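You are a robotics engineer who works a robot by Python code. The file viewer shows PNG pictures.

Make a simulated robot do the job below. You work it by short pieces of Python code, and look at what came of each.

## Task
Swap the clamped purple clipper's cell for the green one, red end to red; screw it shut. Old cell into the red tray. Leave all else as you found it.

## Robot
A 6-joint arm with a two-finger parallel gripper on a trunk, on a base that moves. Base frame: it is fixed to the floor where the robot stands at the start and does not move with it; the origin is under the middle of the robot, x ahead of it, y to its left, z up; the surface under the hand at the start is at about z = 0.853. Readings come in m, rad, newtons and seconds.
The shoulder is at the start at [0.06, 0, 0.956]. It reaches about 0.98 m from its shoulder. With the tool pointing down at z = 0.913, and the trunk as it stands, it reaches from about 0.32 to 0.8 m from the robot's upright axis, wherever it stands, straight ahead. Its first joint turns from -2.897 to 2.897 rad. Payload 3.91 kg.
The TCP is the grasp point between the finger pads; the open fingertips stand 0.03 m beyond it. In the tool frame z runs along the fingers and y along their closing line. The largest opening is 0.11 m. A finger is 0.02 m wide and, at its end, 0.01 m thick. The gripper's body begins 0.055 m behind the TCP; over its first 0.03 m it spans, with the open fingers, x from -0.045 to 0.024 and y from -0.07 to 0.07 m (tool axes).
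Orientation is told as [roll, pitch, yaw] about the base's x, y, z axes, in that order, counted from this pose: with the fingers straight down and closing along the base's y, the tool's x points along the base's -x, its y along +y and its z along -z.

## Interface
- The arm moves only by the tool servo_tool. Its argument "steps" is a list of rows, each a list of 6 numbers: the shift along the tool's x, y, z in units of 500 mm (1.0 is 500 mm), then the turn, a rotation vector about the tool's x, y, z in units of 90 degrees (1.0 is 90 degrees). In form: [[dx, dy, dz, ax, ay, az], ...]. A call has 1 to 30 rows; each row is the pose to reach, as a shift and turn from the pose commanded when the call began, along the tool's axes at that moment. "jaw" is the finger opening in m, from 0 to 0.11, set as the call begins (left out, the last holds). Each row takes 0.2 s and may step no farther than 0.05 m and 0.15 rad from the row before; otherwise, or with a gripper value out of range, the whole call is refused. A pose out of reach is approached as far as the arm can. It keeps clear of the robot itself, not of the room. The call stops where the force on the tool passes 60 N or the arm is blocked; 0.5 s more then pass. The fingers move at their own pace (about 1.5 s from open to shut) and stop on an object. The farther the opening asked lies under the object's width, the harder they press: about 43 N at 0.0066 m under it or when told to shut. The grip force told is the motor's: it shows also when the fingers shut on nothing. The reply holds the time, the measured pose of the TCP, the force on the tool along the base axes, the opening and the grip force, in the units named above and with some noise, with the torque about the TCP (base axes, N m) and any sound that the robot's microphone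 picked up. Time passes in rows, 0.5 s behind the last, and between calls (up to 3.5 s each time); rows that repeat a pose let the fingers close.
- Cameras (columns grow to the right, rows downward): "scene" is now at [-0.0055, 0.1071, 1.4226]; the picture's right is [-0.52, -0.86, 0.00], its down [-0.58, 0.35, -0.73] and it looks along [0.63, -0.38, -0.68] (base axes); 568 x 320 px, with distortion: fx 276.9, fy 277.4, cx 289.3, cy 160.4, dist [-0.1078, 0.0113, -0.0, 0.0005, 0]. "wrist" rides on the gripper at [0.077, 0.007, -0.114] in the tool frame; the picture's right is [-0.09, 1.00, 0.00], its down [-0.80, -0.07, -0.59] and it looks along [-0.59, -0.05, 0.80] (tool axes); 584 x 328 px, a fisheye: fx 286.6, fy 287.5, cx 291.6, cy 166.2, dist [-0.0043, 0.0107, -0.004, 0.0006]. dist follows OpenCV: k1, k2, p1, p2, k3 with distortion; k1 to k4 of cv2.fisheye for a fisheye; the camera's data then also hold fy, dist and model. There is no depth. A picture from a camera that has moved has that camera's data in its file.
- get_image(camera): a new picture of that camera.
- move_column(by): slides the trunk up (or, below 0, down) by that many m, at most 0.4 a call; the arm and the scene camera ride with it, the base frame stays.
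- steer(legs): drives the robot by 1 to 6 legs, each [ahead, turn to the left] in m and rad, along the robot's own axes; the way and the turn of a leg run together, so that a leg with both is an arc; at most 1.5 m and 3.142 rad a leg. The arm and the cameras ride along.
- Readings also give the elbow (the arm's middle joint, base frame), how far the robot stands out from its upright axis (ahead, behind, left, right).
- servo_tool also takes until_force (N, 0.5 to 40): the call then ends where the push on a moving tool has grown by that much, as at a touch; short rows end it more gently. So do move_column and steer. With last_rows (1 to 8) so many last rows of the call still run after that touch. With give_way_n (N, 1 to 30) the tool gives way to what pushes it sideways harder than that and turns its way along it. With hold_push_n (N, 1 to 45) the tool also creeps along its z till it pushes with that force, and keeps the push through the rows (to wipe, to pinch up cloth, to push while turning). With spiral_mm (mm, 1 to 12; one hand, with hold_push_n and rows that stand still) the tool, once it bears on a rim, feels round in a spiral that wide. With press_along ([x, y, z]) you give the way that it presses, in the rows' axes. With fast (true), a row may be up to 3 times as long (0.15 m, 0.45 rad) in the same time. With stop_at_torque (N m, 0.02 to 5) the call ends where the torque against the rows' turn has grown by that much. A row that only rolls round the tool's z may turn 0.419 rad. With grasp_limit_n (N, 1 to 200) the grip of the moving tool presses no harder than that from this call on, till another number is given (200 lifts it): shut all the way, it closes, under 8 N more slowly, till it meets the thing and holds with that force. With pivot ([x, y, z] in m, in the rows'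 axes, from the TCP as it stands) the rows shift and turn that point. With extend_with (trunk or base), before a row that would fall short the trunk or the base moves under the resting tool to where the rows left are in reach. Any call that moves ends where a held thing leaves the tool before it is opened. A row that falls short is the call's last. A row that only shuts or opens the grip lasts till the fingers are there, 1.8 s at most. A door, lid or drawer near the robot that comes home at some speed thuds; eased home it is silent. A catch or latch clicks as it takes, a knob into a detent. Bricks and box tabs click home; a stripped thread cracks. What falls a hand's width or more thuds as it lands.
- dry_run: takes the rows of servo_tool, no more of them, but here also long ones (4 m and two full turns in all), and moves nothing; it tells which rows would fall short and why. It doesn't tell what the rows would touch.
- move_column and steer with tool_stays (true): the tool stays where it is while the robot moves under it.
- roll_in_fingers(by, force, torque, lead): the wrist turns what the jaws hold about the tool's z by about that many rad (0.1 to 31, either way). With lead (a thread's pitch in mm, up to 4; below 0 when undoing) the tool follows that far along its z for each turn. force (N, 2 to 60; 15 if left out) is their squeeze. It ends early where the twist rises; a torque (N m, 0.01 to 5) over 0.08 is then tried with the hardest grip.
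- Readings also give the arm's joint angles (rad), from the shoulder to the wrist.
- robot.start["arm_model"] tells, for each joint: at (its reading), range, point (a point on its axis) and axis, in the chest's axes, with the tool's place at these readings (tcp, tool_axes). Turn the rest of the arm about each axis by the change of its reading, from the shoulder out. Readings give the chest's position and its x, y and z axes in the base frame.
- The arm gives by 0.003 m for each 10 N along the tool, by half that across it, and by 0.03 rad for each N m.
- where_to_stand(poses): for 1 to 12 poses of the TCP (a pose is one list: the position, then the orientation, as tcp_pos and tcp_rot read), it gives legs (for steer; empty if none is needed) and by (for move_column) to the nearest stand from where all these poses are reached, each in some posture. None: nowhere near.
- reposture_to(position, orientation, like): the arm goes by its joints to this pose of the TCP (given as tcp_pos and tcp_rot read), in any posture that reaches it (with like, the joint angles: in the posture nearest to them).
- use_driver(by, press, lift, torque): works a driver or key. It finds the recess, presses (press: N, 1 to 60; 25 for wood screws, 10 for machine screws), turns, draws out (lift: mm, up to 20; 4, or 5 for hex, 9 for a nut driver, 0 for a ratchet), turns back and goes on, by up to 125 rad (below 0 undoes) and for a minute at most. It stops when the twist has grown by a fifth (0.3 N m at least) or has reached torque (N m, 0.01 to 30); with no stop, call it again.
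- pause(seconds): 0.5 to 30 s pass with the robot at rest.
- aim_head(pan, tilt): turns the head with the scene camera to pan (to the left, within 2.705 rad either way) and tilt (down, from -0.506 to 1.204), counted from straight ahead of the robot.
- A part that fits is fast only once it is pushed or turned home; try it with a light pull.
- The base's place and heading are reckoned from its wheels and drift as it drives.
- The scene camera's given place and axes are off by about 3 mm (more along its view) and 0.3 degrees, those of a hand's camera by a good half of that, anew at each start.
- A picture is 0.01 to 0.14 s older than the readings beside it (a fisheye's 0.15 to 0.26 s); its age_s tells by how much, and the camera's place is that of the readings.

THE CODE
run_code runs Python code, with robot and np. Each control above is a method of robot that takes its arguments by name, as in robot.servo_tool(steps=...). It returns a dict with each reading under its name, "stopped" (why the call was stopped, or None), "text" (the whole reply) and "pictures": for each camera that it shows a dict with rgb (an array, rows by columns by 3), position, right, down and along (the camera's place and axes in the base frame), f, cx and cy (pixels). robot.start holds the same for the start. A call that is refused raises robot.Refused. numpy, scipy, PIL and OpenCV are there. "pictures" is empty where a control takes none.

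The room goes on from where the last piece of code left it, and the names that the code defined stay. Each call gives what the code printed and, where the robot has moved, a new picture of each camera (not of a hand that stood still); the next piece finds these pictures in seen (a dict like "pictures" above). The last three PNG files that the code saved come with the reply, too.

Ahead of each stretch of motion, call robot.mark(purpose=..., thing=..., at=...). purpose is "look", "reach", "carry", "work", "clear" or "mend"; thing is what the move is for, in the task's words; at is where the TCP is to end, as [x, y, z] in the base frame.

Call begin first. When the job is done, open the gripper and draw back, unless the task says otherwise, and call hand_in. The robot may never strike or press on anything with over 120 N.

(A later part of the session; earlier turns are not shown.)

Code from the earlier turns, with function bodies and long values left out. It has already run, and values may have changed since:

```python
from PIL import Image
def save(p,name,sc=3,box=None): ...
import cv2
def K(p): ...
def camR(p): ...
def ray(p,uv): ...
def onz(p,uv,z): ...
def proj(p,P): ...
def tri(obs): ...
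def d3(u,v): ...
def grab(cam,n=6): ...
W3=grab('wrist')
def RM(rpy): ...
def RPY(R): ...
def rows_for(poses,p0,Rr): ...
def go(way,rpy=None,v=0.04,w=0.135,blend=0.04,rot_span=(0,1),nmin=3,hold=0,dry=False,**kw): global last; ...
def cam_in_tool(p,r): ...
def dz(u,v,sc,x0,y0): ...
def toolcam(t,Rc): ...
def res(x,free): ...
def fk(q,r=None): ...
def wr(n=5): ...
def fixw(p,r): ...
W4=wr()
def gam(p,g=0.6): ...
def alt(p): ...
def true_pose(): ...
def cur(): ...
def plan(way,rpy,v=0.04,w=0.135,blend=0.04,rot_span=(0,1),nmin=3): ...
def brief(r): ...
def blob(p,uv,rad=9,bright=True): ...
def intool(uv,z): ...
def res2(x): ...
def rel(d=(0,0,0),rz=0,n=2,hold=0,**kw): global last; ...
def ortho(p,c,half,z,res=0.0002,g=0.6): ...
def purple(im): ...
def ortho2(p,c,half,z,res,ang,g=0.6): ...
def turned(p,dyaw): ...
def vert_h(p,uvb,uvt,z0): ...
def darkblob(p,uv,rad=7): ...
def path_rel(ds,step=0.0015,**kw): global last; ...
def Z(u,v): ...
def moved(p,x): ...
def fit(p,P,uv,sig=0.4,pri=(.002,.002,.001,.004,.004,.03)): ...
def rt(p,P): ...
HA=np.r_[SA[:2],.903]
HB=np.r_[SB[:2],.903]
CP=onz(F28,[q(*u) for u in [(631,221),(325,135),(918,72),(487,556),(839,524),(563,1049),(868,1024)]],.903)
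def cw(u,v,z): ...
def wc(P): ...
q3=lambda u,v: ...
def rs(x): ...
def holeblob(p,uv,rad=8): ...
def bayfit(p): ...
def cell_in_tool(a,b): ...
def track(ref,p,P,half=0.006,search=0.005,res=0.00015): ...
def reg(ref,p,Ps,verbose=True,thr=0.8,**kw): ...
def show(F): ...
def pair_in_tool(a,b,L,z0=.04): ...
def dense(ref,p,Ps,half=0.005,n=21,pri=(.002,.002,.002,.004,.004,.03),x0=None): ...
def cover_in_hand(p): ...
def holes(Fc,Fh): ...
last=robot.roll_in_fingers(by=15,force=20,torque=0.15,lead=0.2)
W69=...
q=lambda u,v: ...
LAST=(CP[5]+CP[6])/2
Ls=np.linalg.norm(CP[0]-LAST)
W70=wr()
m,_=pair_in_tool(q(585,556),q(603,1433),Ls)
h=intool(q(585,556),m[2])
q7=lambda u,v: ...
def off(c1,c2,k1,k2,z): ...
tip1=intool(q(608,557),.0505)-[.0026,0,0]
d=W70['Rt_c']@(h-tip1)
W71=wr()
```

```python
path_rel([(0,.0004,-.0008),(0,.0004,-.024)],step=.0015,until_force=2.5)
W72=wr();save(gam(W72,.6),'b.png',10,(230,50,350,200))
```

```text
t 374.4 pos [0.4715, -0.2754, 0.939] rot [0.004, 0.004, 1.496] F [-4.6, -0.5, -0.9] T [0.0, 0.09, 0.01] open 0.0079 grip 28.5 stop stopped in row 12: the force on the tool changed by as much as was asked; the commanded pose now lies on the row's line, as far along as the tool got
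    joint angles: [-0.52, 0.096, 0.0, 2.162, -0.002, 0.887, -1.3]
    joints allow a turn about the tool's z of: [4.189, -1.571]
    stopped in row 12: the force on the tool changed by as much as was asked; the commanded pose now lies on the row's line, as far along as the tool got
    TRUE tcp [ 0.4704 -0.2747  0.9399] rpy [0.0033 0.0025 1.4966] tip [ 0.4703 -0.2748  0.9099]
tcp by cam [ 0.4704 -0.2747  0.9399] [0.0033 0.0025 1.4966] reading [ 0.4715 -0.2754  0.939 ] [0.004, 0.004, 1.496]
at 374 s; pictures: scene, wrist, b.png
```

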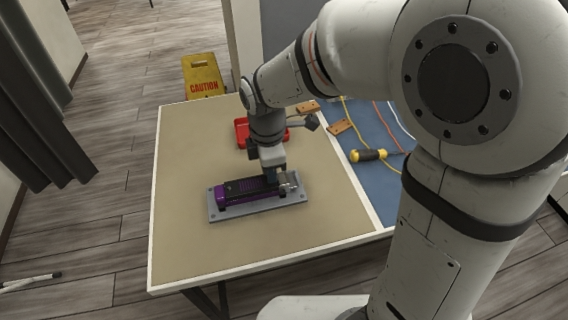

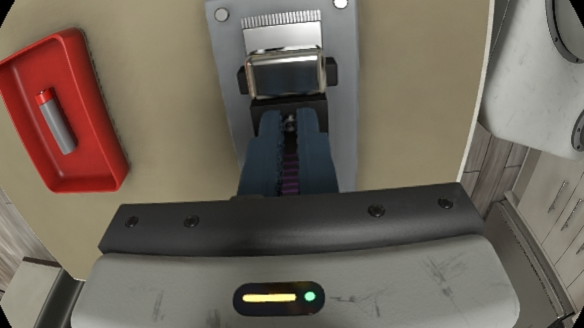

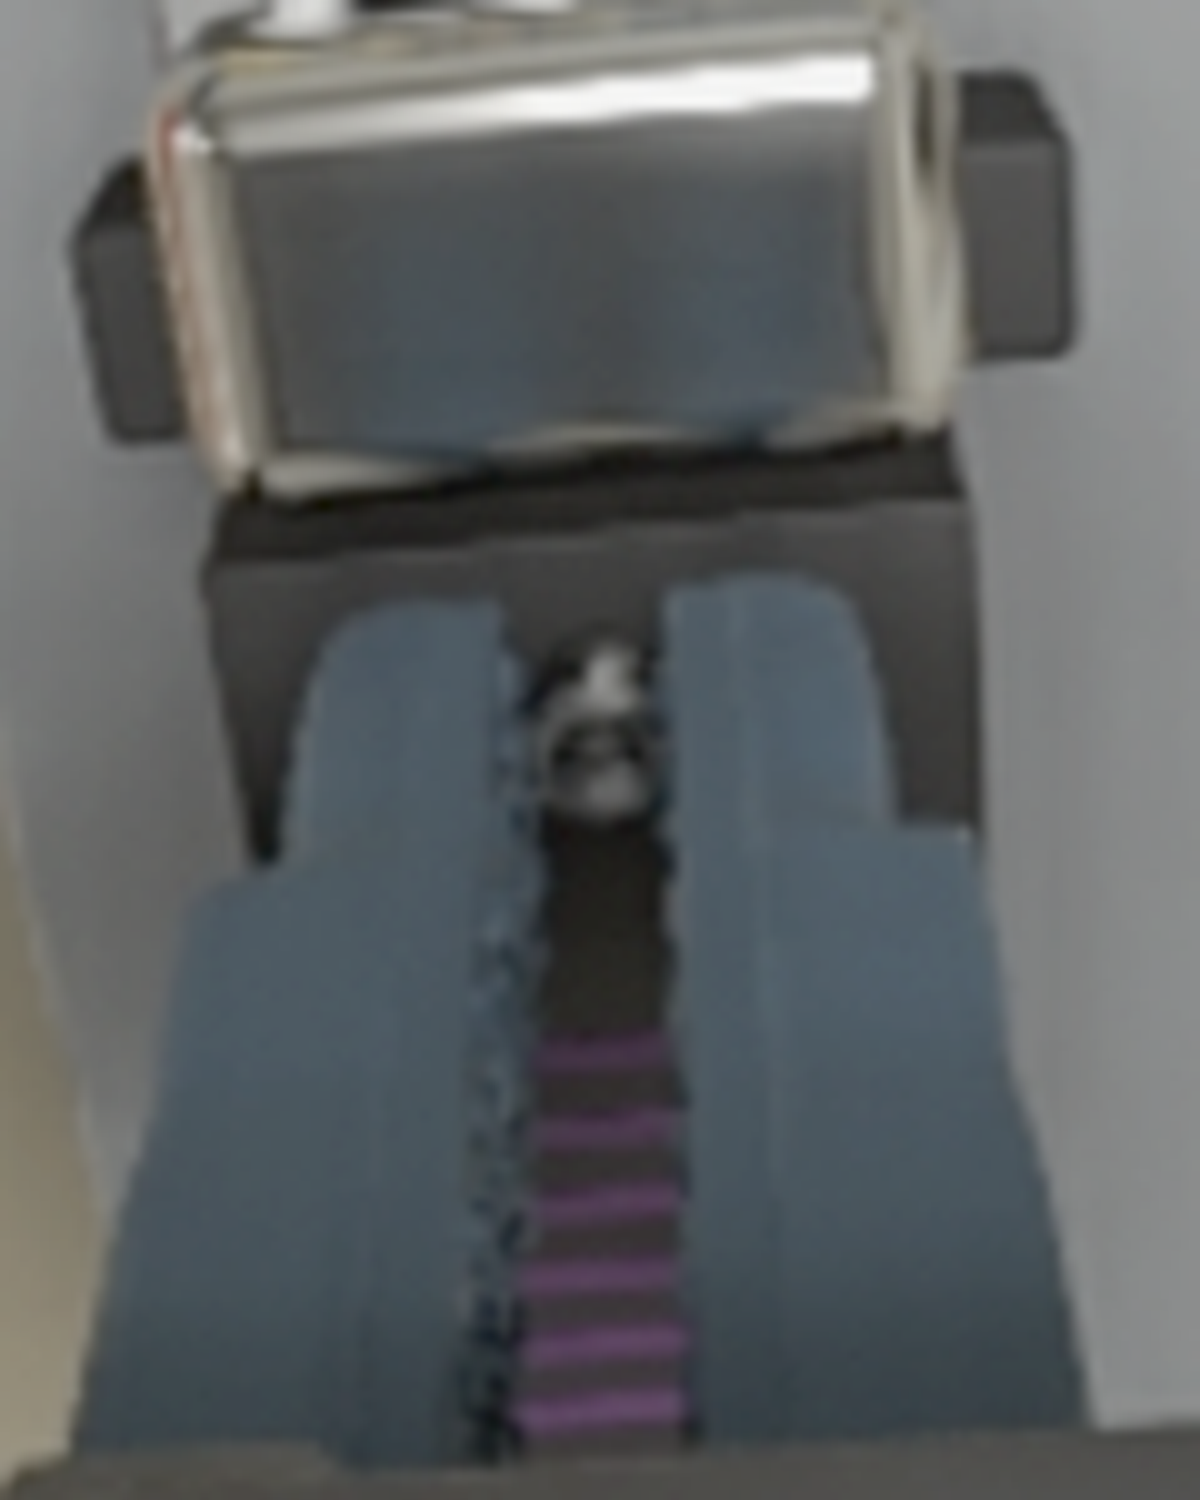

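```python
path_rel([(-.0004,-.0002,-.001),(-.0004,-.0002,-.007)],step=.001,until_force=4)
W73=wr();save(gam(W73,.6),'b.png',10,(230,50,350,200))
```

```text
t 375.9 pos [0.4705, -0.2754, 0.9371] rot [0.001, 0.002, 1.496] F [0.9, -0.1, 0.9] T [0.01, 0.03, 0.01] open 0.0079 grip 28.9 stop stopped in row 5: the force on the tool changed by as much as was asked; the commanded pose now lies on the row's line, as far along as the tool got
    joint angles: [-0.52, 0.094, 0.0, 2.169, -0.003, 0.878, -1.3]
    joints allow a turn about the tool's z of: [4.189, -1.571]
    stopped in row 5: the force on the tool changed by as much as was asked; the commanded pose now lies on the row's line, as far along as the tool got
    TRUE tcp [ 0.4695 -0.2752  0.9372] rpy [-0.0011  0.0029  1.4969] tip [ 0.4695 -0.2753  0.9072]
tcp by cam [ 0.4695 -0.2752  0.9372] [-0.0011  0.0029  1.4969] reading [ 0.4705 -0.2754  0.9371] [0.001, 0.002, 1.496]
at 376 s; pictures: scene, wrist, b.png
```

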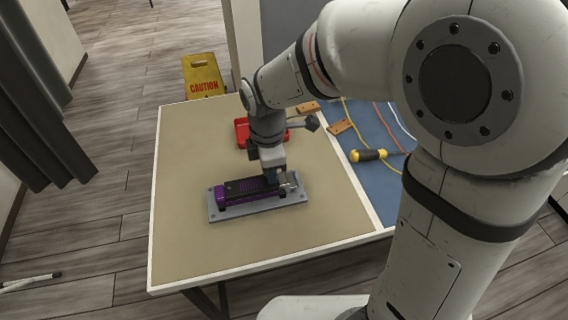

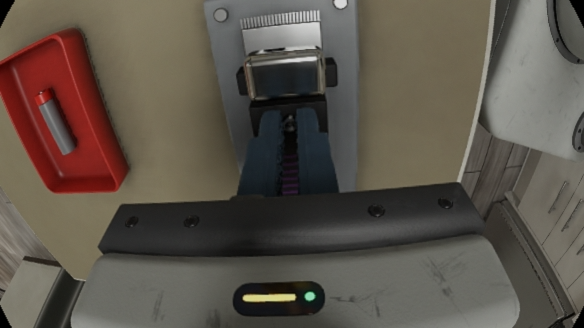

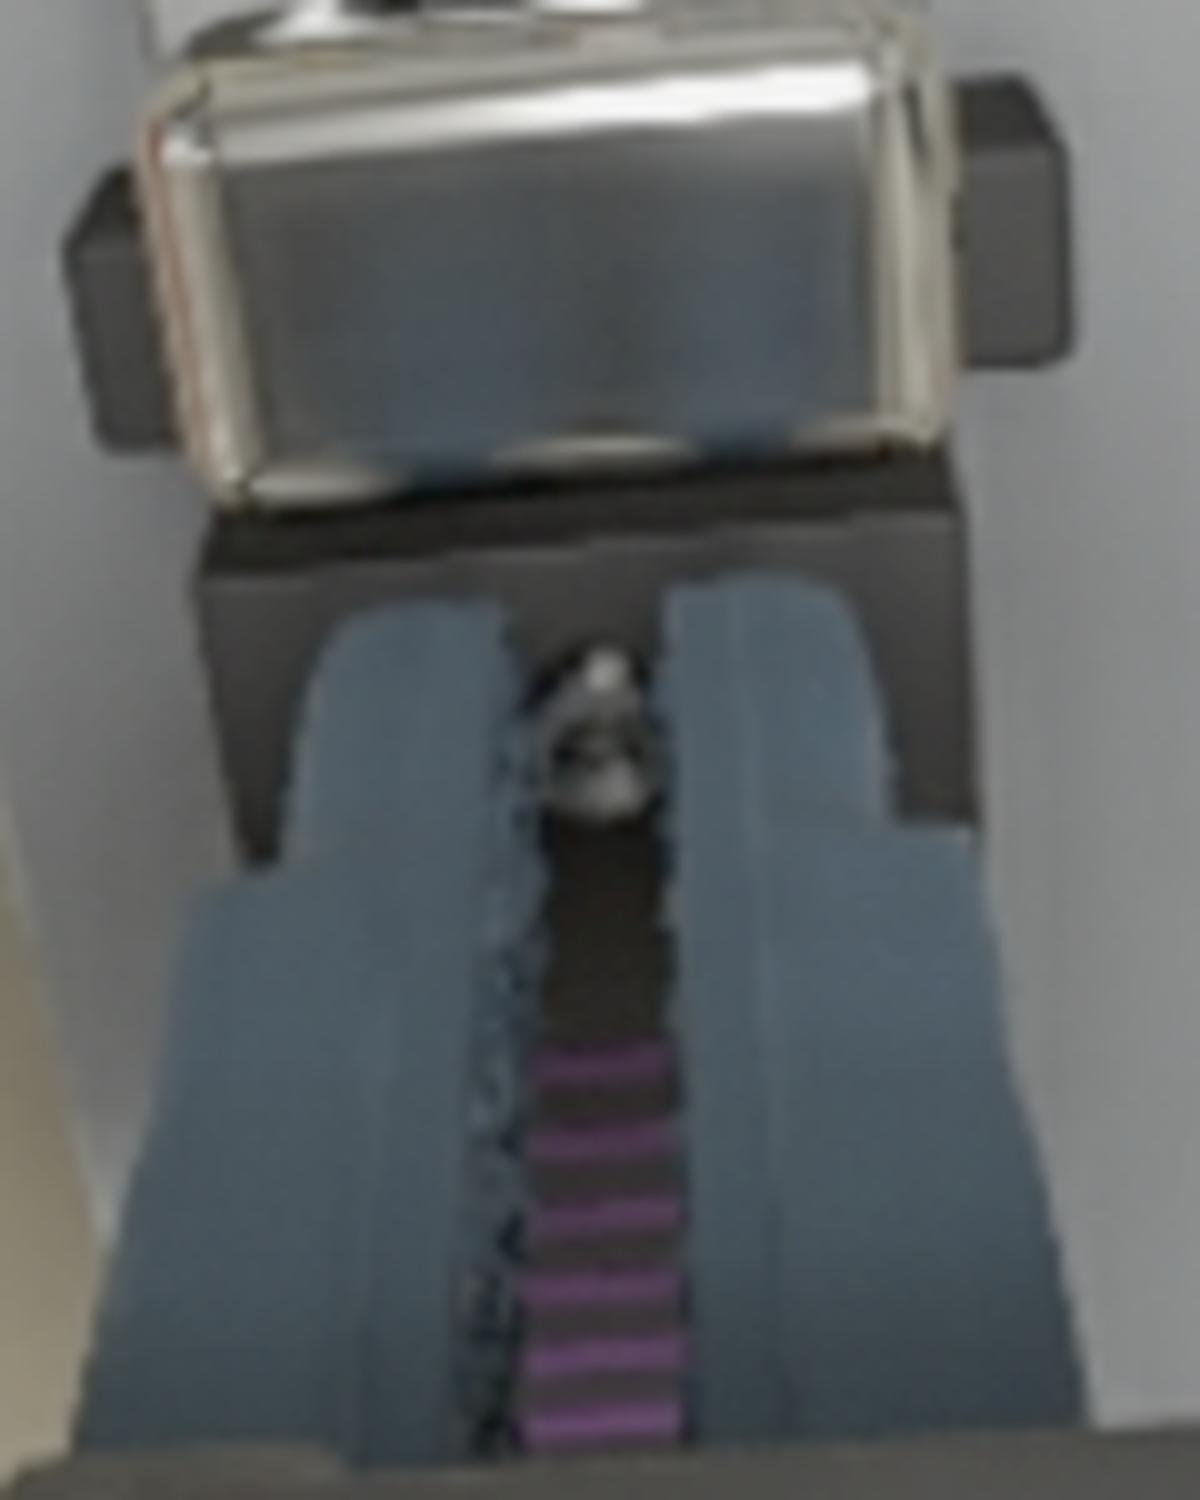

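```python
robot.mark(purpose="work",thing="first screw: screw the cover shut",at=[HA[0],HA[1],0.9335])
rel((0.0003,-0.0004,0),rz=3.6,n=10,hold_push_n=4,stop_at_torque=0.15)
rel((0,0,0.0027),n=2,hold=3)
W74=wr();save(gam(W74,.6),'b.png',10,(230,50,350,200))
```

```text
t 378.4 pos [0.4702, -0.277, 0.9364] rot [-0.002, -0.005, -2.105] F [-3.3, -2.3, 3.9] T [-0.03, 0.15, -0.02] open 0.0079 grip 28.8 stop None
    joint angles: [-0.518, 0.098, 0.0, 2.169, -0.005, 0.88, 2.302]
    joints allow a turn about the tool's z of: [0.698, -5.236]
    TRUE tcp [ 0.468  -0.2763  0.9375] rpy [ 0.0006 -0.0074 -2.106 ] tip [ 0.4679 -0.2765  0.9075]
t 379.4 pos [0.4703, -0.277, 0.9364] rot [0.0, -0.006, -2.103] F [-3.0, -1.5, -1.2] T [-0.03, 0.11, -0.01] open 0.0079 grip 28.9 stop None
    mean force: [-2.96, -2.28, -2.0]
    joint angles: [-0.518, 0.096, 0.0, 2.169, -0.007, 0.881, 2.304]
    joints allow a turn about the tool's z of: [0.698, -5.236]
    TRUE tcp [ 0.468  -0.2763  0.9375] rpy [ 0.0001 -0.0089 -2.1055] tip [ 0.4679 -0.2765  0.9075]
tcp by cam [ 0.468  -0.2763  0.9375] [ 0.0001 -0.0089 -2.1055] reading [ 0.4703 -0.277   0.9364] [0.0, -0.006, -2.103]
at 379 s; pictures: scene, wrist, b.png
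```

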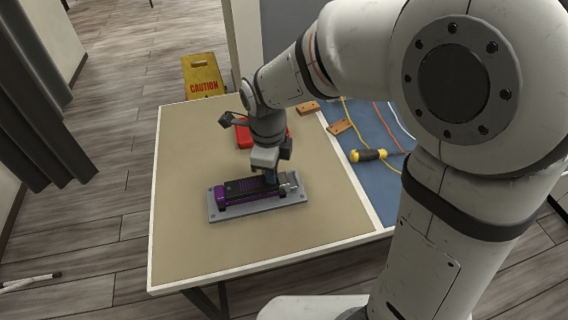

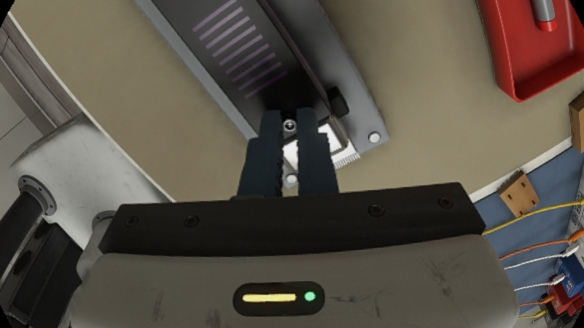

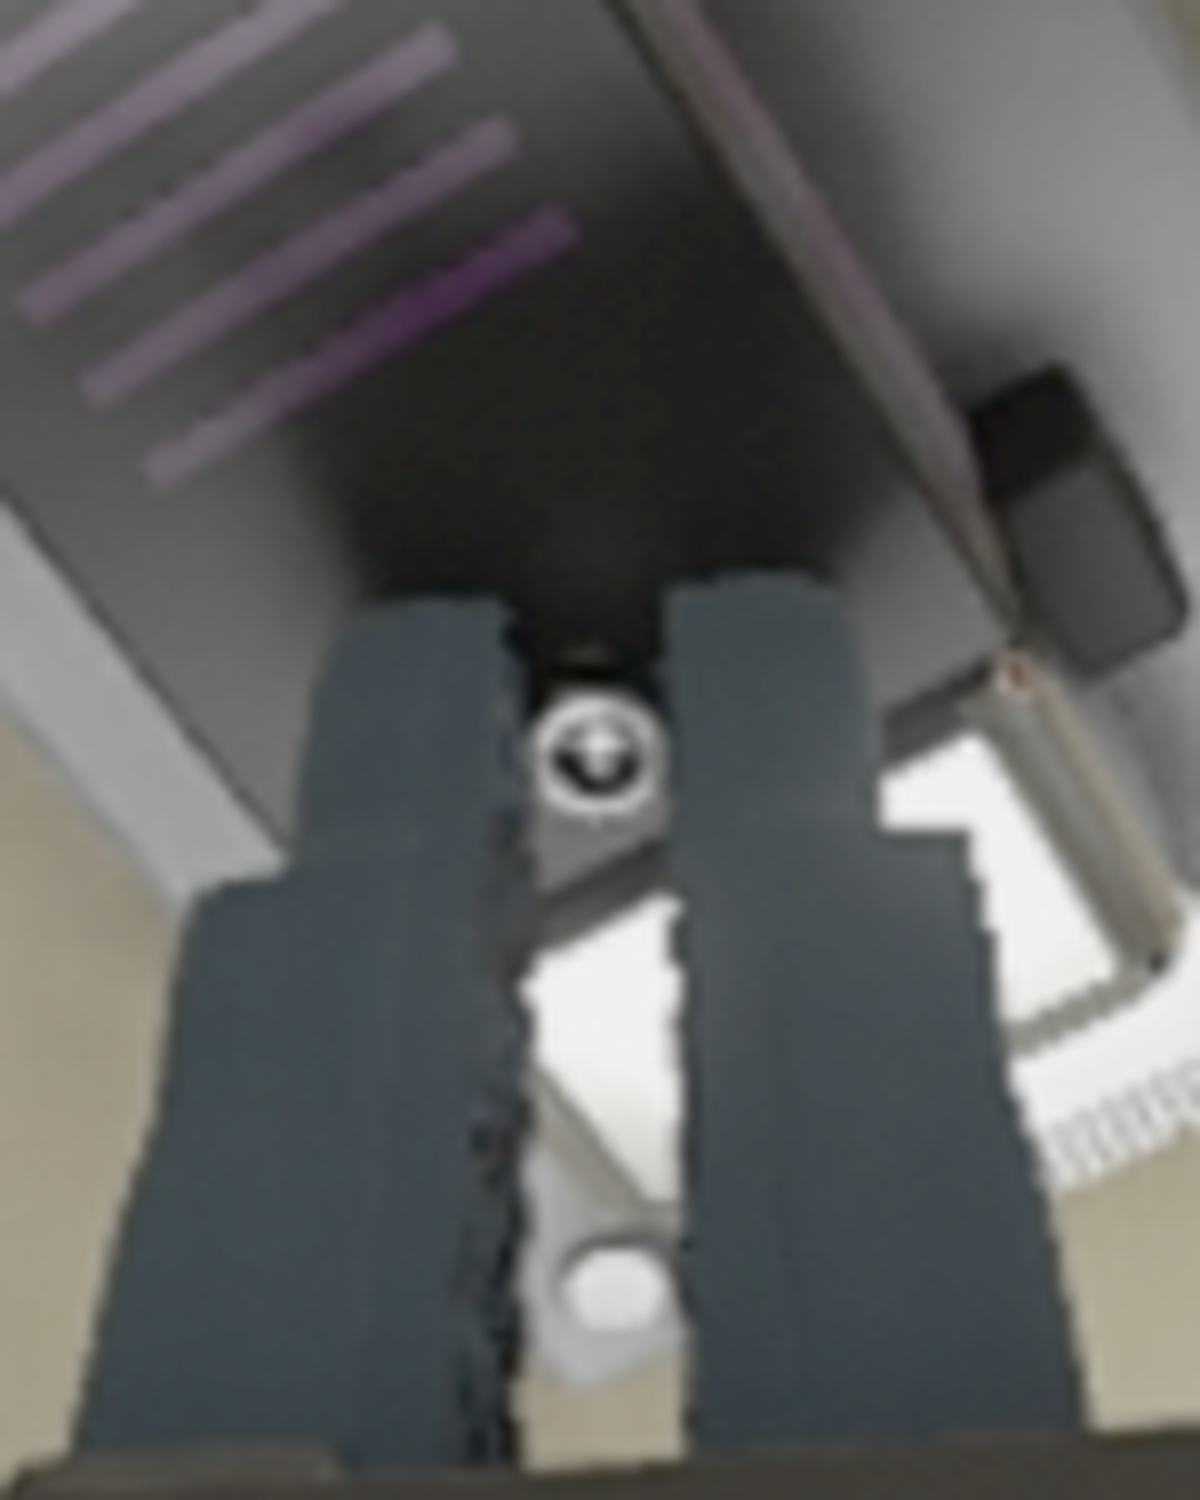

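```python
r=rel((-0.0004,-0.0003,0.0007),n=1,hold=3)
if r['mean force'][2]<-2.5:
    last=robot.roll_in_fingers(by=31,force=20,torque=0.15,lead=0.8);brief(last)
    W75=wr();save(gam(W75,.6),'a.png',14,(255,80,335,160))
```

```text
t 380.3 pos [0.4702, -0.2771, 0.9364] rot [0.001, -0.005, -2.104] F [-2.7, 0.4, -1.7] T [0.02, 0.11, 0.05] open 0.0079 grip 28.5 stop None
    mean force: [-2.54, 1.19, -1.92]
    joint angles: [-0.517, 0.096, 0.0, 2.169, -0.003, 0.88, 2.299]
    joints allow a turn about the tool's z of: [0.698, -5.236]
    TRUE tcp [ 0.4681 -0.2763  0.9374] rpy [-0.0002 -0.0068 -2.1045] tip [ 0.468  -0.2765  0.9074]
at 380 s; pictures: scene, wrist
```

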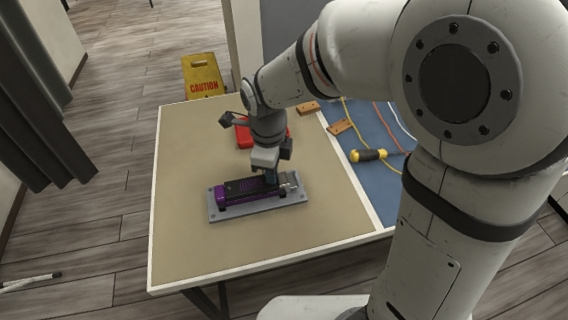

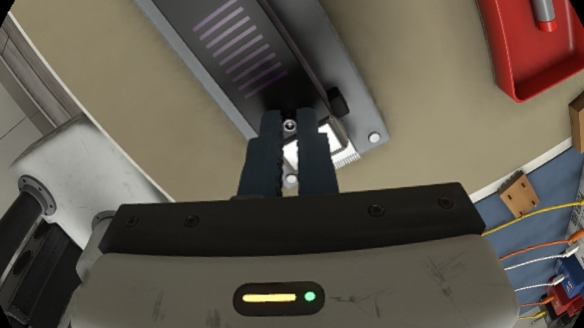

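```python
last=robot.roll_in_fingers(by=31,force=20,torque=0.15,lead=0.8);brief(last)
W75=wr();save(gam(W75,.6),'a.png',14,(255,80,335,160))
```

```text
t 449.1 pos [0.4703, -0.276, 0.9347] rot [-0.008, -0.01, -0.961] F [-0.3, -0.4, 0.2] T [0.01, -0.01, -0.03] open 0.0152 grip 0.1 stop the twist at the wrist rose to the torque asked for
    mean force: [-0.51, -0.4, 0.06]
    joint angles: [-0.524, 0.103, 0.0, 2.173, -0.017, 0.869, 1.171]
    fingers rolled: 28.047
    strokes: 12
    stopped: the twist at the wrist rose to the torque asked for
    TRUE tcp [ 0.4701 -0.2759  0.9344] rpy [-0.0074 -0.0114 -0.963 ] tip [ 0.4701 -0.2763  0.9044]
tcp by cam [ 0.4701 -0.2759  0.9344] [-0.0074 -0.0114 -0.963 ] reading [ 0.4703 -0.276   0.9347] [-0.008, -0.01, -0.961]
at 449 s; pictures: scene, wrist, a.png
```

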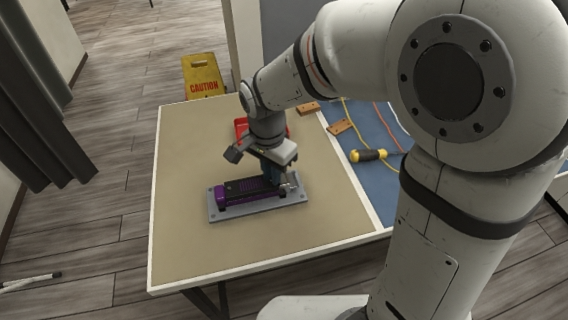

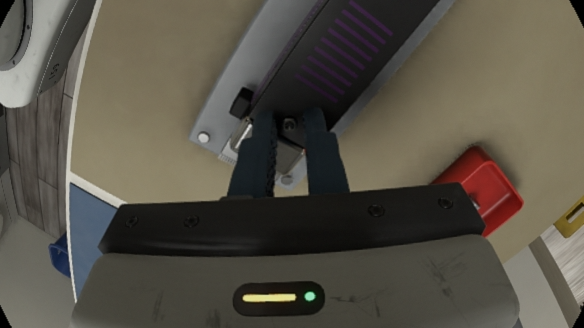

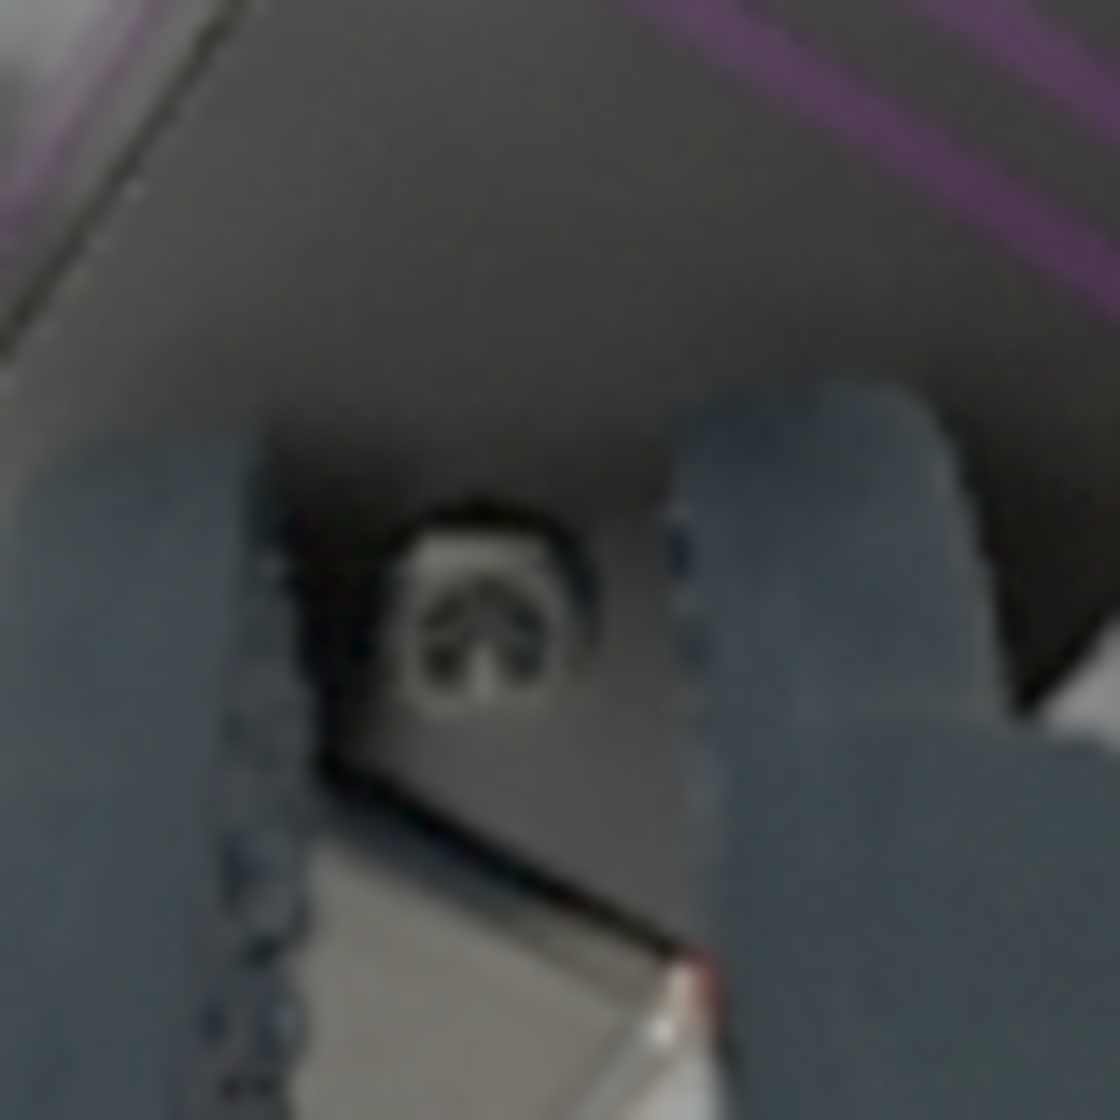

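```python
import inspect
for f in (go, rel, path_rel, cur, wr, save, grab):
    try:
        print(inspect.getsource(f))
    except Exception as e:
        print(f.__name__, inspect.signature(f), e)
print(cur())
p=wr()
save(p,'now_w.png',2)
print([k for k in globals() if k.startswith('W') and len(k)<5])
```

```text
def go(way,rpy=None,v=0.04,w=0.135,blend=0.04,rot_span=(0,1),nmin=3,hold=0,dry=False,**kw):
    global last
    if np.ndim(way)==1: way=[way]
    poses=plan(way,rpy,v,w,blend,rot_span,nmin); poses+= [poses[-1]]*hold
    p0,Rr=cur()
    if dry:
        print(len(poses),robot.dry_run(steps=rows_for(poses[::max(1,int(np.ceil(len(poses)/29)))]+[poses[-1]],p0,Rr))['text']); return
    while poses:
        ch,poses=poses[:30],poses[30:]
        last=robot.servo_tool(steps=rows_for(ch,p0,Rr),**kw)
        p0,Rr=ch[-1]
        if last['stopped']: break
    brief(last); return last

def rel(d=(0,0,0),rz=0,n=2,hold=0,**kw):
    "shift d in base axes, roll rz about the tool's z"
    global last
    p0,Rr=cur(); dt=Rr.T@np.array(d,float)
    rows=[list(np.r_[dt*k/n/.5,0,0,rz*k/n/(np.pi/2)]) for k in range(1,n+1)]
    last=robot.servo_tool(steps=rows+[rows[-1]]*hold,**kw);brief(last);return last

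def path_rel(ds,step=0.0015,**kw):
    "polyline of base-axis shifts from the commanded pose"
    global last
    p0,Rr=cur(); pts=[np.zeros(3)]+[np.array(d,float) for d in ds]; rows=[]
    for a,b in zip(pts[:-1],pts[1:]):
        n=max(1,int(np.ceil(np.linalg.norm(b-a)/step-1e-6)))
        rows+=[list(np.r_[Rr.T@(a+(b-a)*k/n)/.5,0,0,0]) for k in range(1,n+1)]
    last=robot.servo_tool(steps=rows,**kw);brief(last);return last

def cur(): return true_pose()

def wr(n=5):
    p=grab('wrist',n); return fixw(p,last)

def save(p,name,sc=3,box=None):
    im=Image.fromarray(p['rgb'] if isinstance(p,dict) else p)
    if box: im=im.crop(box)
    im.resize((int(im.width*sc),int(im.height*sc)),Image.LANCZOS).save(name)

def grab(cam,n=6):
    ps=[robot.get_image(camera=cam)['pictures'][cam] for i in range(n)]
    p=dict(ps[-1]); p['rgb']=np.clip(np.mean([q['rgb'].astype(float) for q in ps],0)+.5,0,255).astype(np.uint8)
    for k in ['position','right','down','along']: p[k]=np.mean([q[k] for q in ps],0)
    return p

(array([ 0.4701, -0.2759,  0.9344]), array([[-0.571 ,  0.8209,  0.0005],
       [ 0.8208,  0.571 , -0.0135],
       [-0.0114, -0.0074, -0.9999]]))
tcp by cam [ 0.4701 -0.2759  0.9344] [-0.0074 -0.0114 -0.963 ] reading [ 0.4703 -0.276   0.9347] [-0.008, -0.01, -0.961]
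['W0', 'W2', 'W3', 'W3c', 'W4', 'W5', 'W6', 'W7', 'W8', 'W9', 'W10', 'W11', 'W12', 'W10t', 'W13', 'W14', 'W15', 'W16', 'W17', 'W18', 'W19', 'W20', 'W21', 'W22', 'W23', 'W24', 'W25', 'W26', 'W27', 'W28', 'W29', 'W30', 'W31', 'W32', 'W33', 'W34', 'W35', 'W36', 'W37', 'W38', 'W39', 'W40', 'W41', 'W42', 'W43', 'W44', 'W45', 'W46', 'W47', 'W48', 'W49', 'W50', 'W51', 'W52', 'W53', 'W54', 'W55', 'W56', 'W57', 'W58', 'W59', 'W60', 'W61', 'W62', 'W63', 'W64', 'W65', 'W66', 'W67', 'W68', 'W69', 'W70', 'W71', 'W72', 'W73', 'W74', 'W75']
at 449 s; pictures: now_w.png
```

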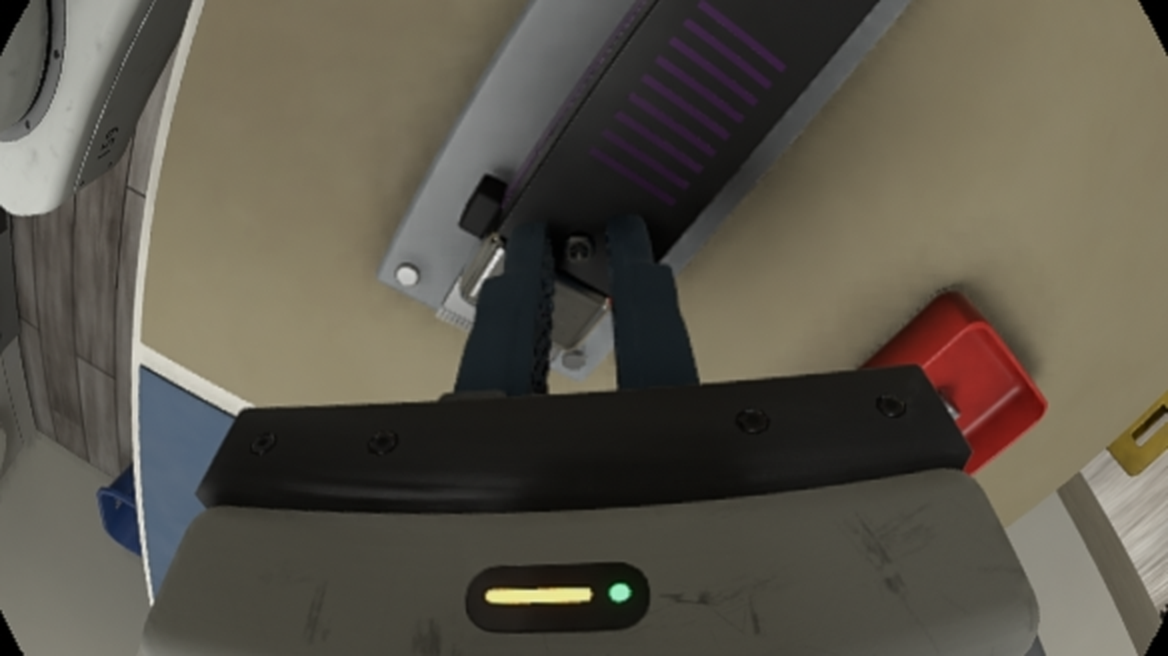

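```python
for n in ['W2','W3','W4','W5']:
    W=globals()[n]; print(n,np.round(W['position'],4),np.round(W['along'],3),np.round(W['right'],3),[k for k in W if k not in('rgb',)])
save(gam(W4,0.6),'w4.png',2); save(gam(W3,0.6),'w3.png',2)
```

```text
W2 [ 0.0754 -0.3468  1.1335] [ 0.069 -0.592 -0.803] [ 0.993  0.12  -0.003] ['position', 'right', 'down', 'along', 'f', 'cx', 'cy', 'fy', 'dist', 'model', 'age_s']
W3 [ 0.366  -0.4494  1.1347] [ 0.547 -0.239 -0.802] [0.4   0.916 0.   ] ['position', 'right', 'down', 'along', 'f', 'cx', 'cy', 'fy', 'dist', 'model', 'age_s']
W4 [ 0.3921 -0.2625  1.0834] [ 0.584 -0.098 -0.806] [ 0.16   0.987 -0.004] ['position', 'right', 'down', 'along', 'f', 'cx', 'cy', 'fy', 'dist', 'model', 'age_s', 'given', 'tcp', 'Rt', 'tcp_c', 'Rt_c']
W5 [ 0.3965 -0.2638  1.0529] [ 0.587 -0.091 -0.804] [0.159 0.987 0.005] ['position', 'right', 'down', 'along', 'f', 'cx', 'cy', 'fy', 'dist', 'model', 'age_s', 'given', 'tcp', 'Rt', 'tcp_c', 'Rt_c']
at 449 s; pictures: w4.png, w3.png
```

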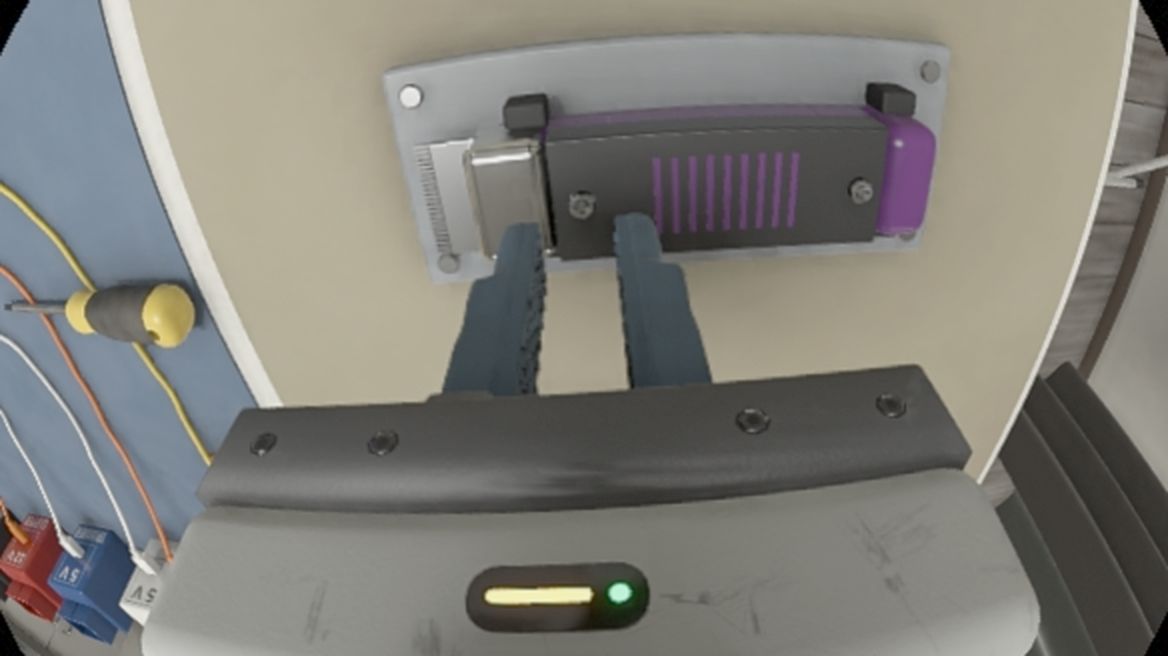

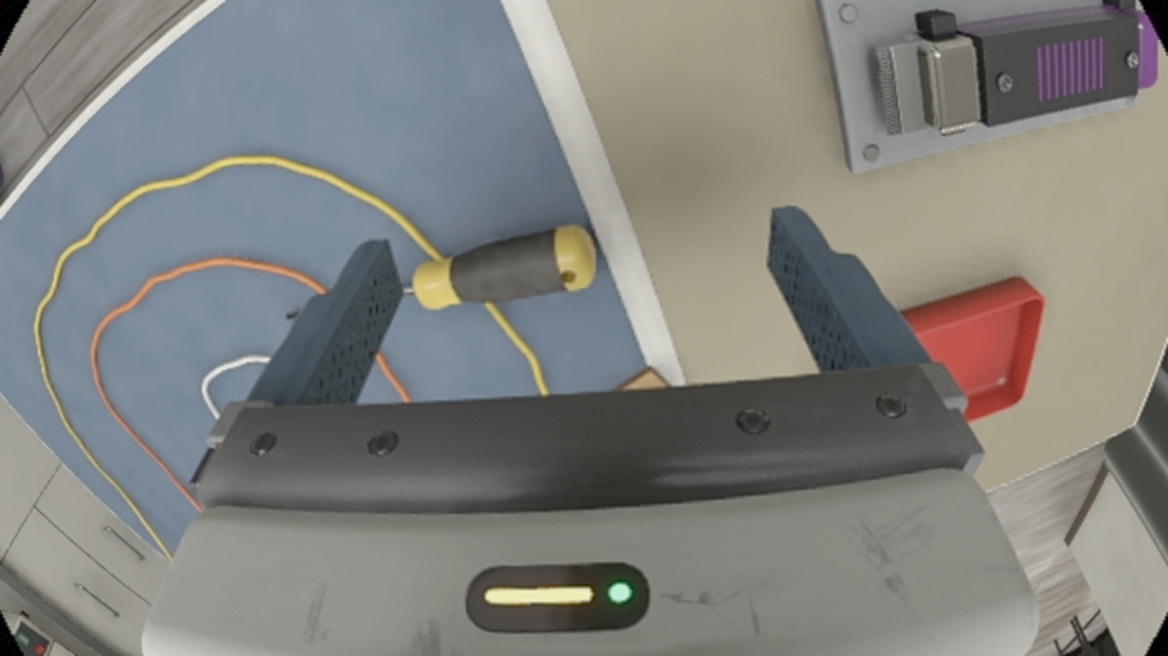

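```python
print(W4['tcp_c'],RPY(W4['Rt_c']))
tgt=np.array(W4['tcp_c'])
robot.mark(purpose="clear",thing="clipper's cover screw",at=[float(x) for x in tgt])
go([tgt],RPY(W4['Rt_c']),rot_span=(0.12,1),jaw=0.04,grasp_limit_n=200)
W76=wr(8)
def pair(a,b,box,sc,name,g=0.6):
    ims=[Image.fromarray(gam(x,g)).crop(box).resize(((box[2]-box[0])*sc,(box[3]-box[1])*sc),Image.LANCZOS) for x in (a,b)]
    o=Image.new('RGB',(ims[0].width,ims[0].height*2));o.paste(ims[0],(0,0));o.paste(ims[1],(0,ims[0].height));o.save(name)
pair(W4,W76,(250,45,475,135),6,'cmp.png')
```

```text
[ 0.4685 -0.2767  0.967 ] [-0.0039  0.0028 -0.0723]
t 452.2 pos [0.4694, -0.2762, 0.9672] rot [0.001, 0.002, -0.071] F [0.7, 0.1, 1.0] T [-0.02, -0.01, -0.02] open 0.04 grip 0.1 stop None
    joint angles: [-0.515, 0.051, 0.0, 2.131, 0.0, 0.963, 0.262]
    joints allow a turn about the tool's z of: [2.618, -3.142]
    TRUE tcp [ 0.4679 -0.2772  0.9679] rpy [-0.0003  0.0017 -0.0708] tip [ 0.4679 -0.2773  0.9379]
tcp by cam [ 0.4679 -0.2772  0.9679] [-0.0003  0.0017 -0.0708] reading [ 0.4694 -0.2762  0.9672] [0.001, 0.002, -0.071]
at 452 s; pictures: scene, wrist, cmp.png
```

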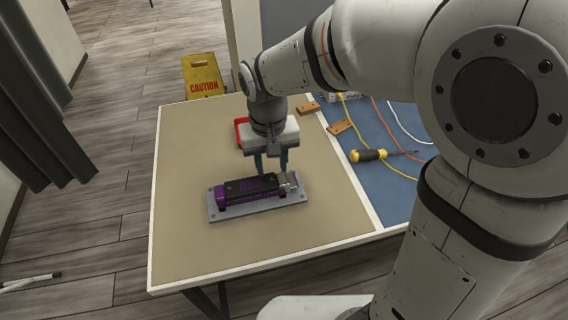

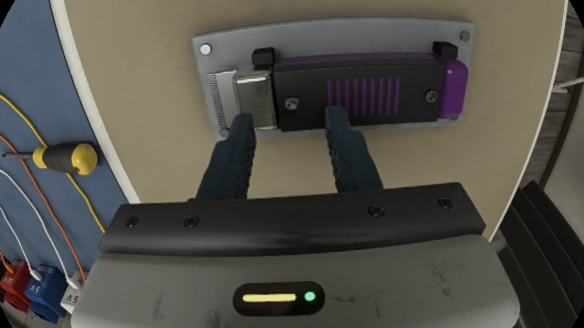

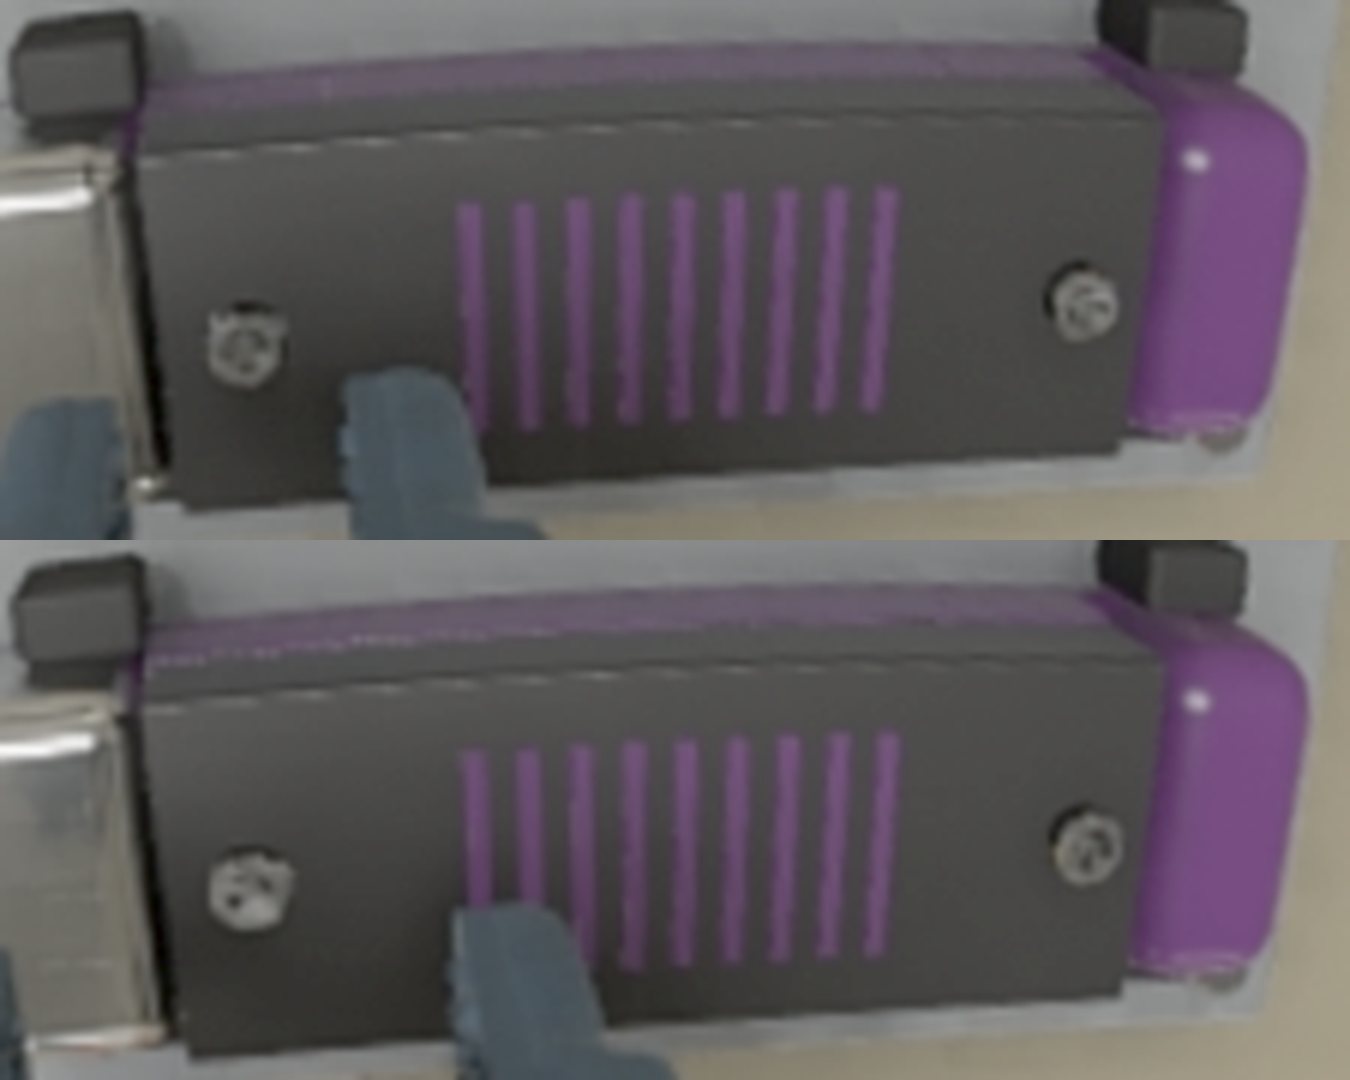

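```python
W77=wr(20)
res=0.0001
c=(np.array(HA[:2])+np.array(HB[:2]))/2
o0=ortho2(W4,c,(0.03,0.075),0.903,res,-0.07); o1=ortho2(W77,c,(0.03,0.075),0.903,res,-0.07)
def pur(o): o=o.astype('f4'); return (o[...,0]+o[...,2])/2-o[...,1]
m=np.zeros(o0.shape[:2],'u1'); m[130:470,470:880]=1
Wm=np.eye(2,3,dtype='f4')
cc,Wm=cv2.findTransformECC(pur(o0),pur(o1),Wm,cv2.MOTION_EUCLIDEAN,(3,200,1e-7),m,5)
print(cc,Wm)
o1w=cv2.warpAffine(o1,Wm,(o0.shape[1],o0.shape[0]),flags=cv2.INTER_CUBIC+cv2.WARP_INVERSE_MAP)
save(np.vstack([o0,o1w]),'o.png',1)
tiles=[]
for o in (o0,o1w,o1):
    row=[]
    for cx in (245,1255):
        t=cv2.resize(o[200:400,cx-100:cx+100],None,fx=2.5,fy=2.5,interpolation=cv2.INTER_CUBIC)
        t=np.clip((t.astype(float)-20)*1.8,0,255).astype('u1').copy()
        for k in range(0,500,50):
            for j in range(0,500,50): cv2.circle(t,(k,j),1,(255,0,0),-1)
        row.append(t)
    tiles.append(np.vstack(row))
save(np.hstack(tiles),'t.png',1)
```

```text
tcp by cam [ 0.4679 -0.2772  0.9679] [-0.0003  0.0017 -0.0708] reading [ 0.4694 -0.2762  0.9672] [0.001, 0.002, -0.071]
0.9897482417035588 [[ 1.      0.0055 -4.9816]
 [-0.0055  1.     -1.7221]]
at 452 s; pictures: o.png, t.png
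```

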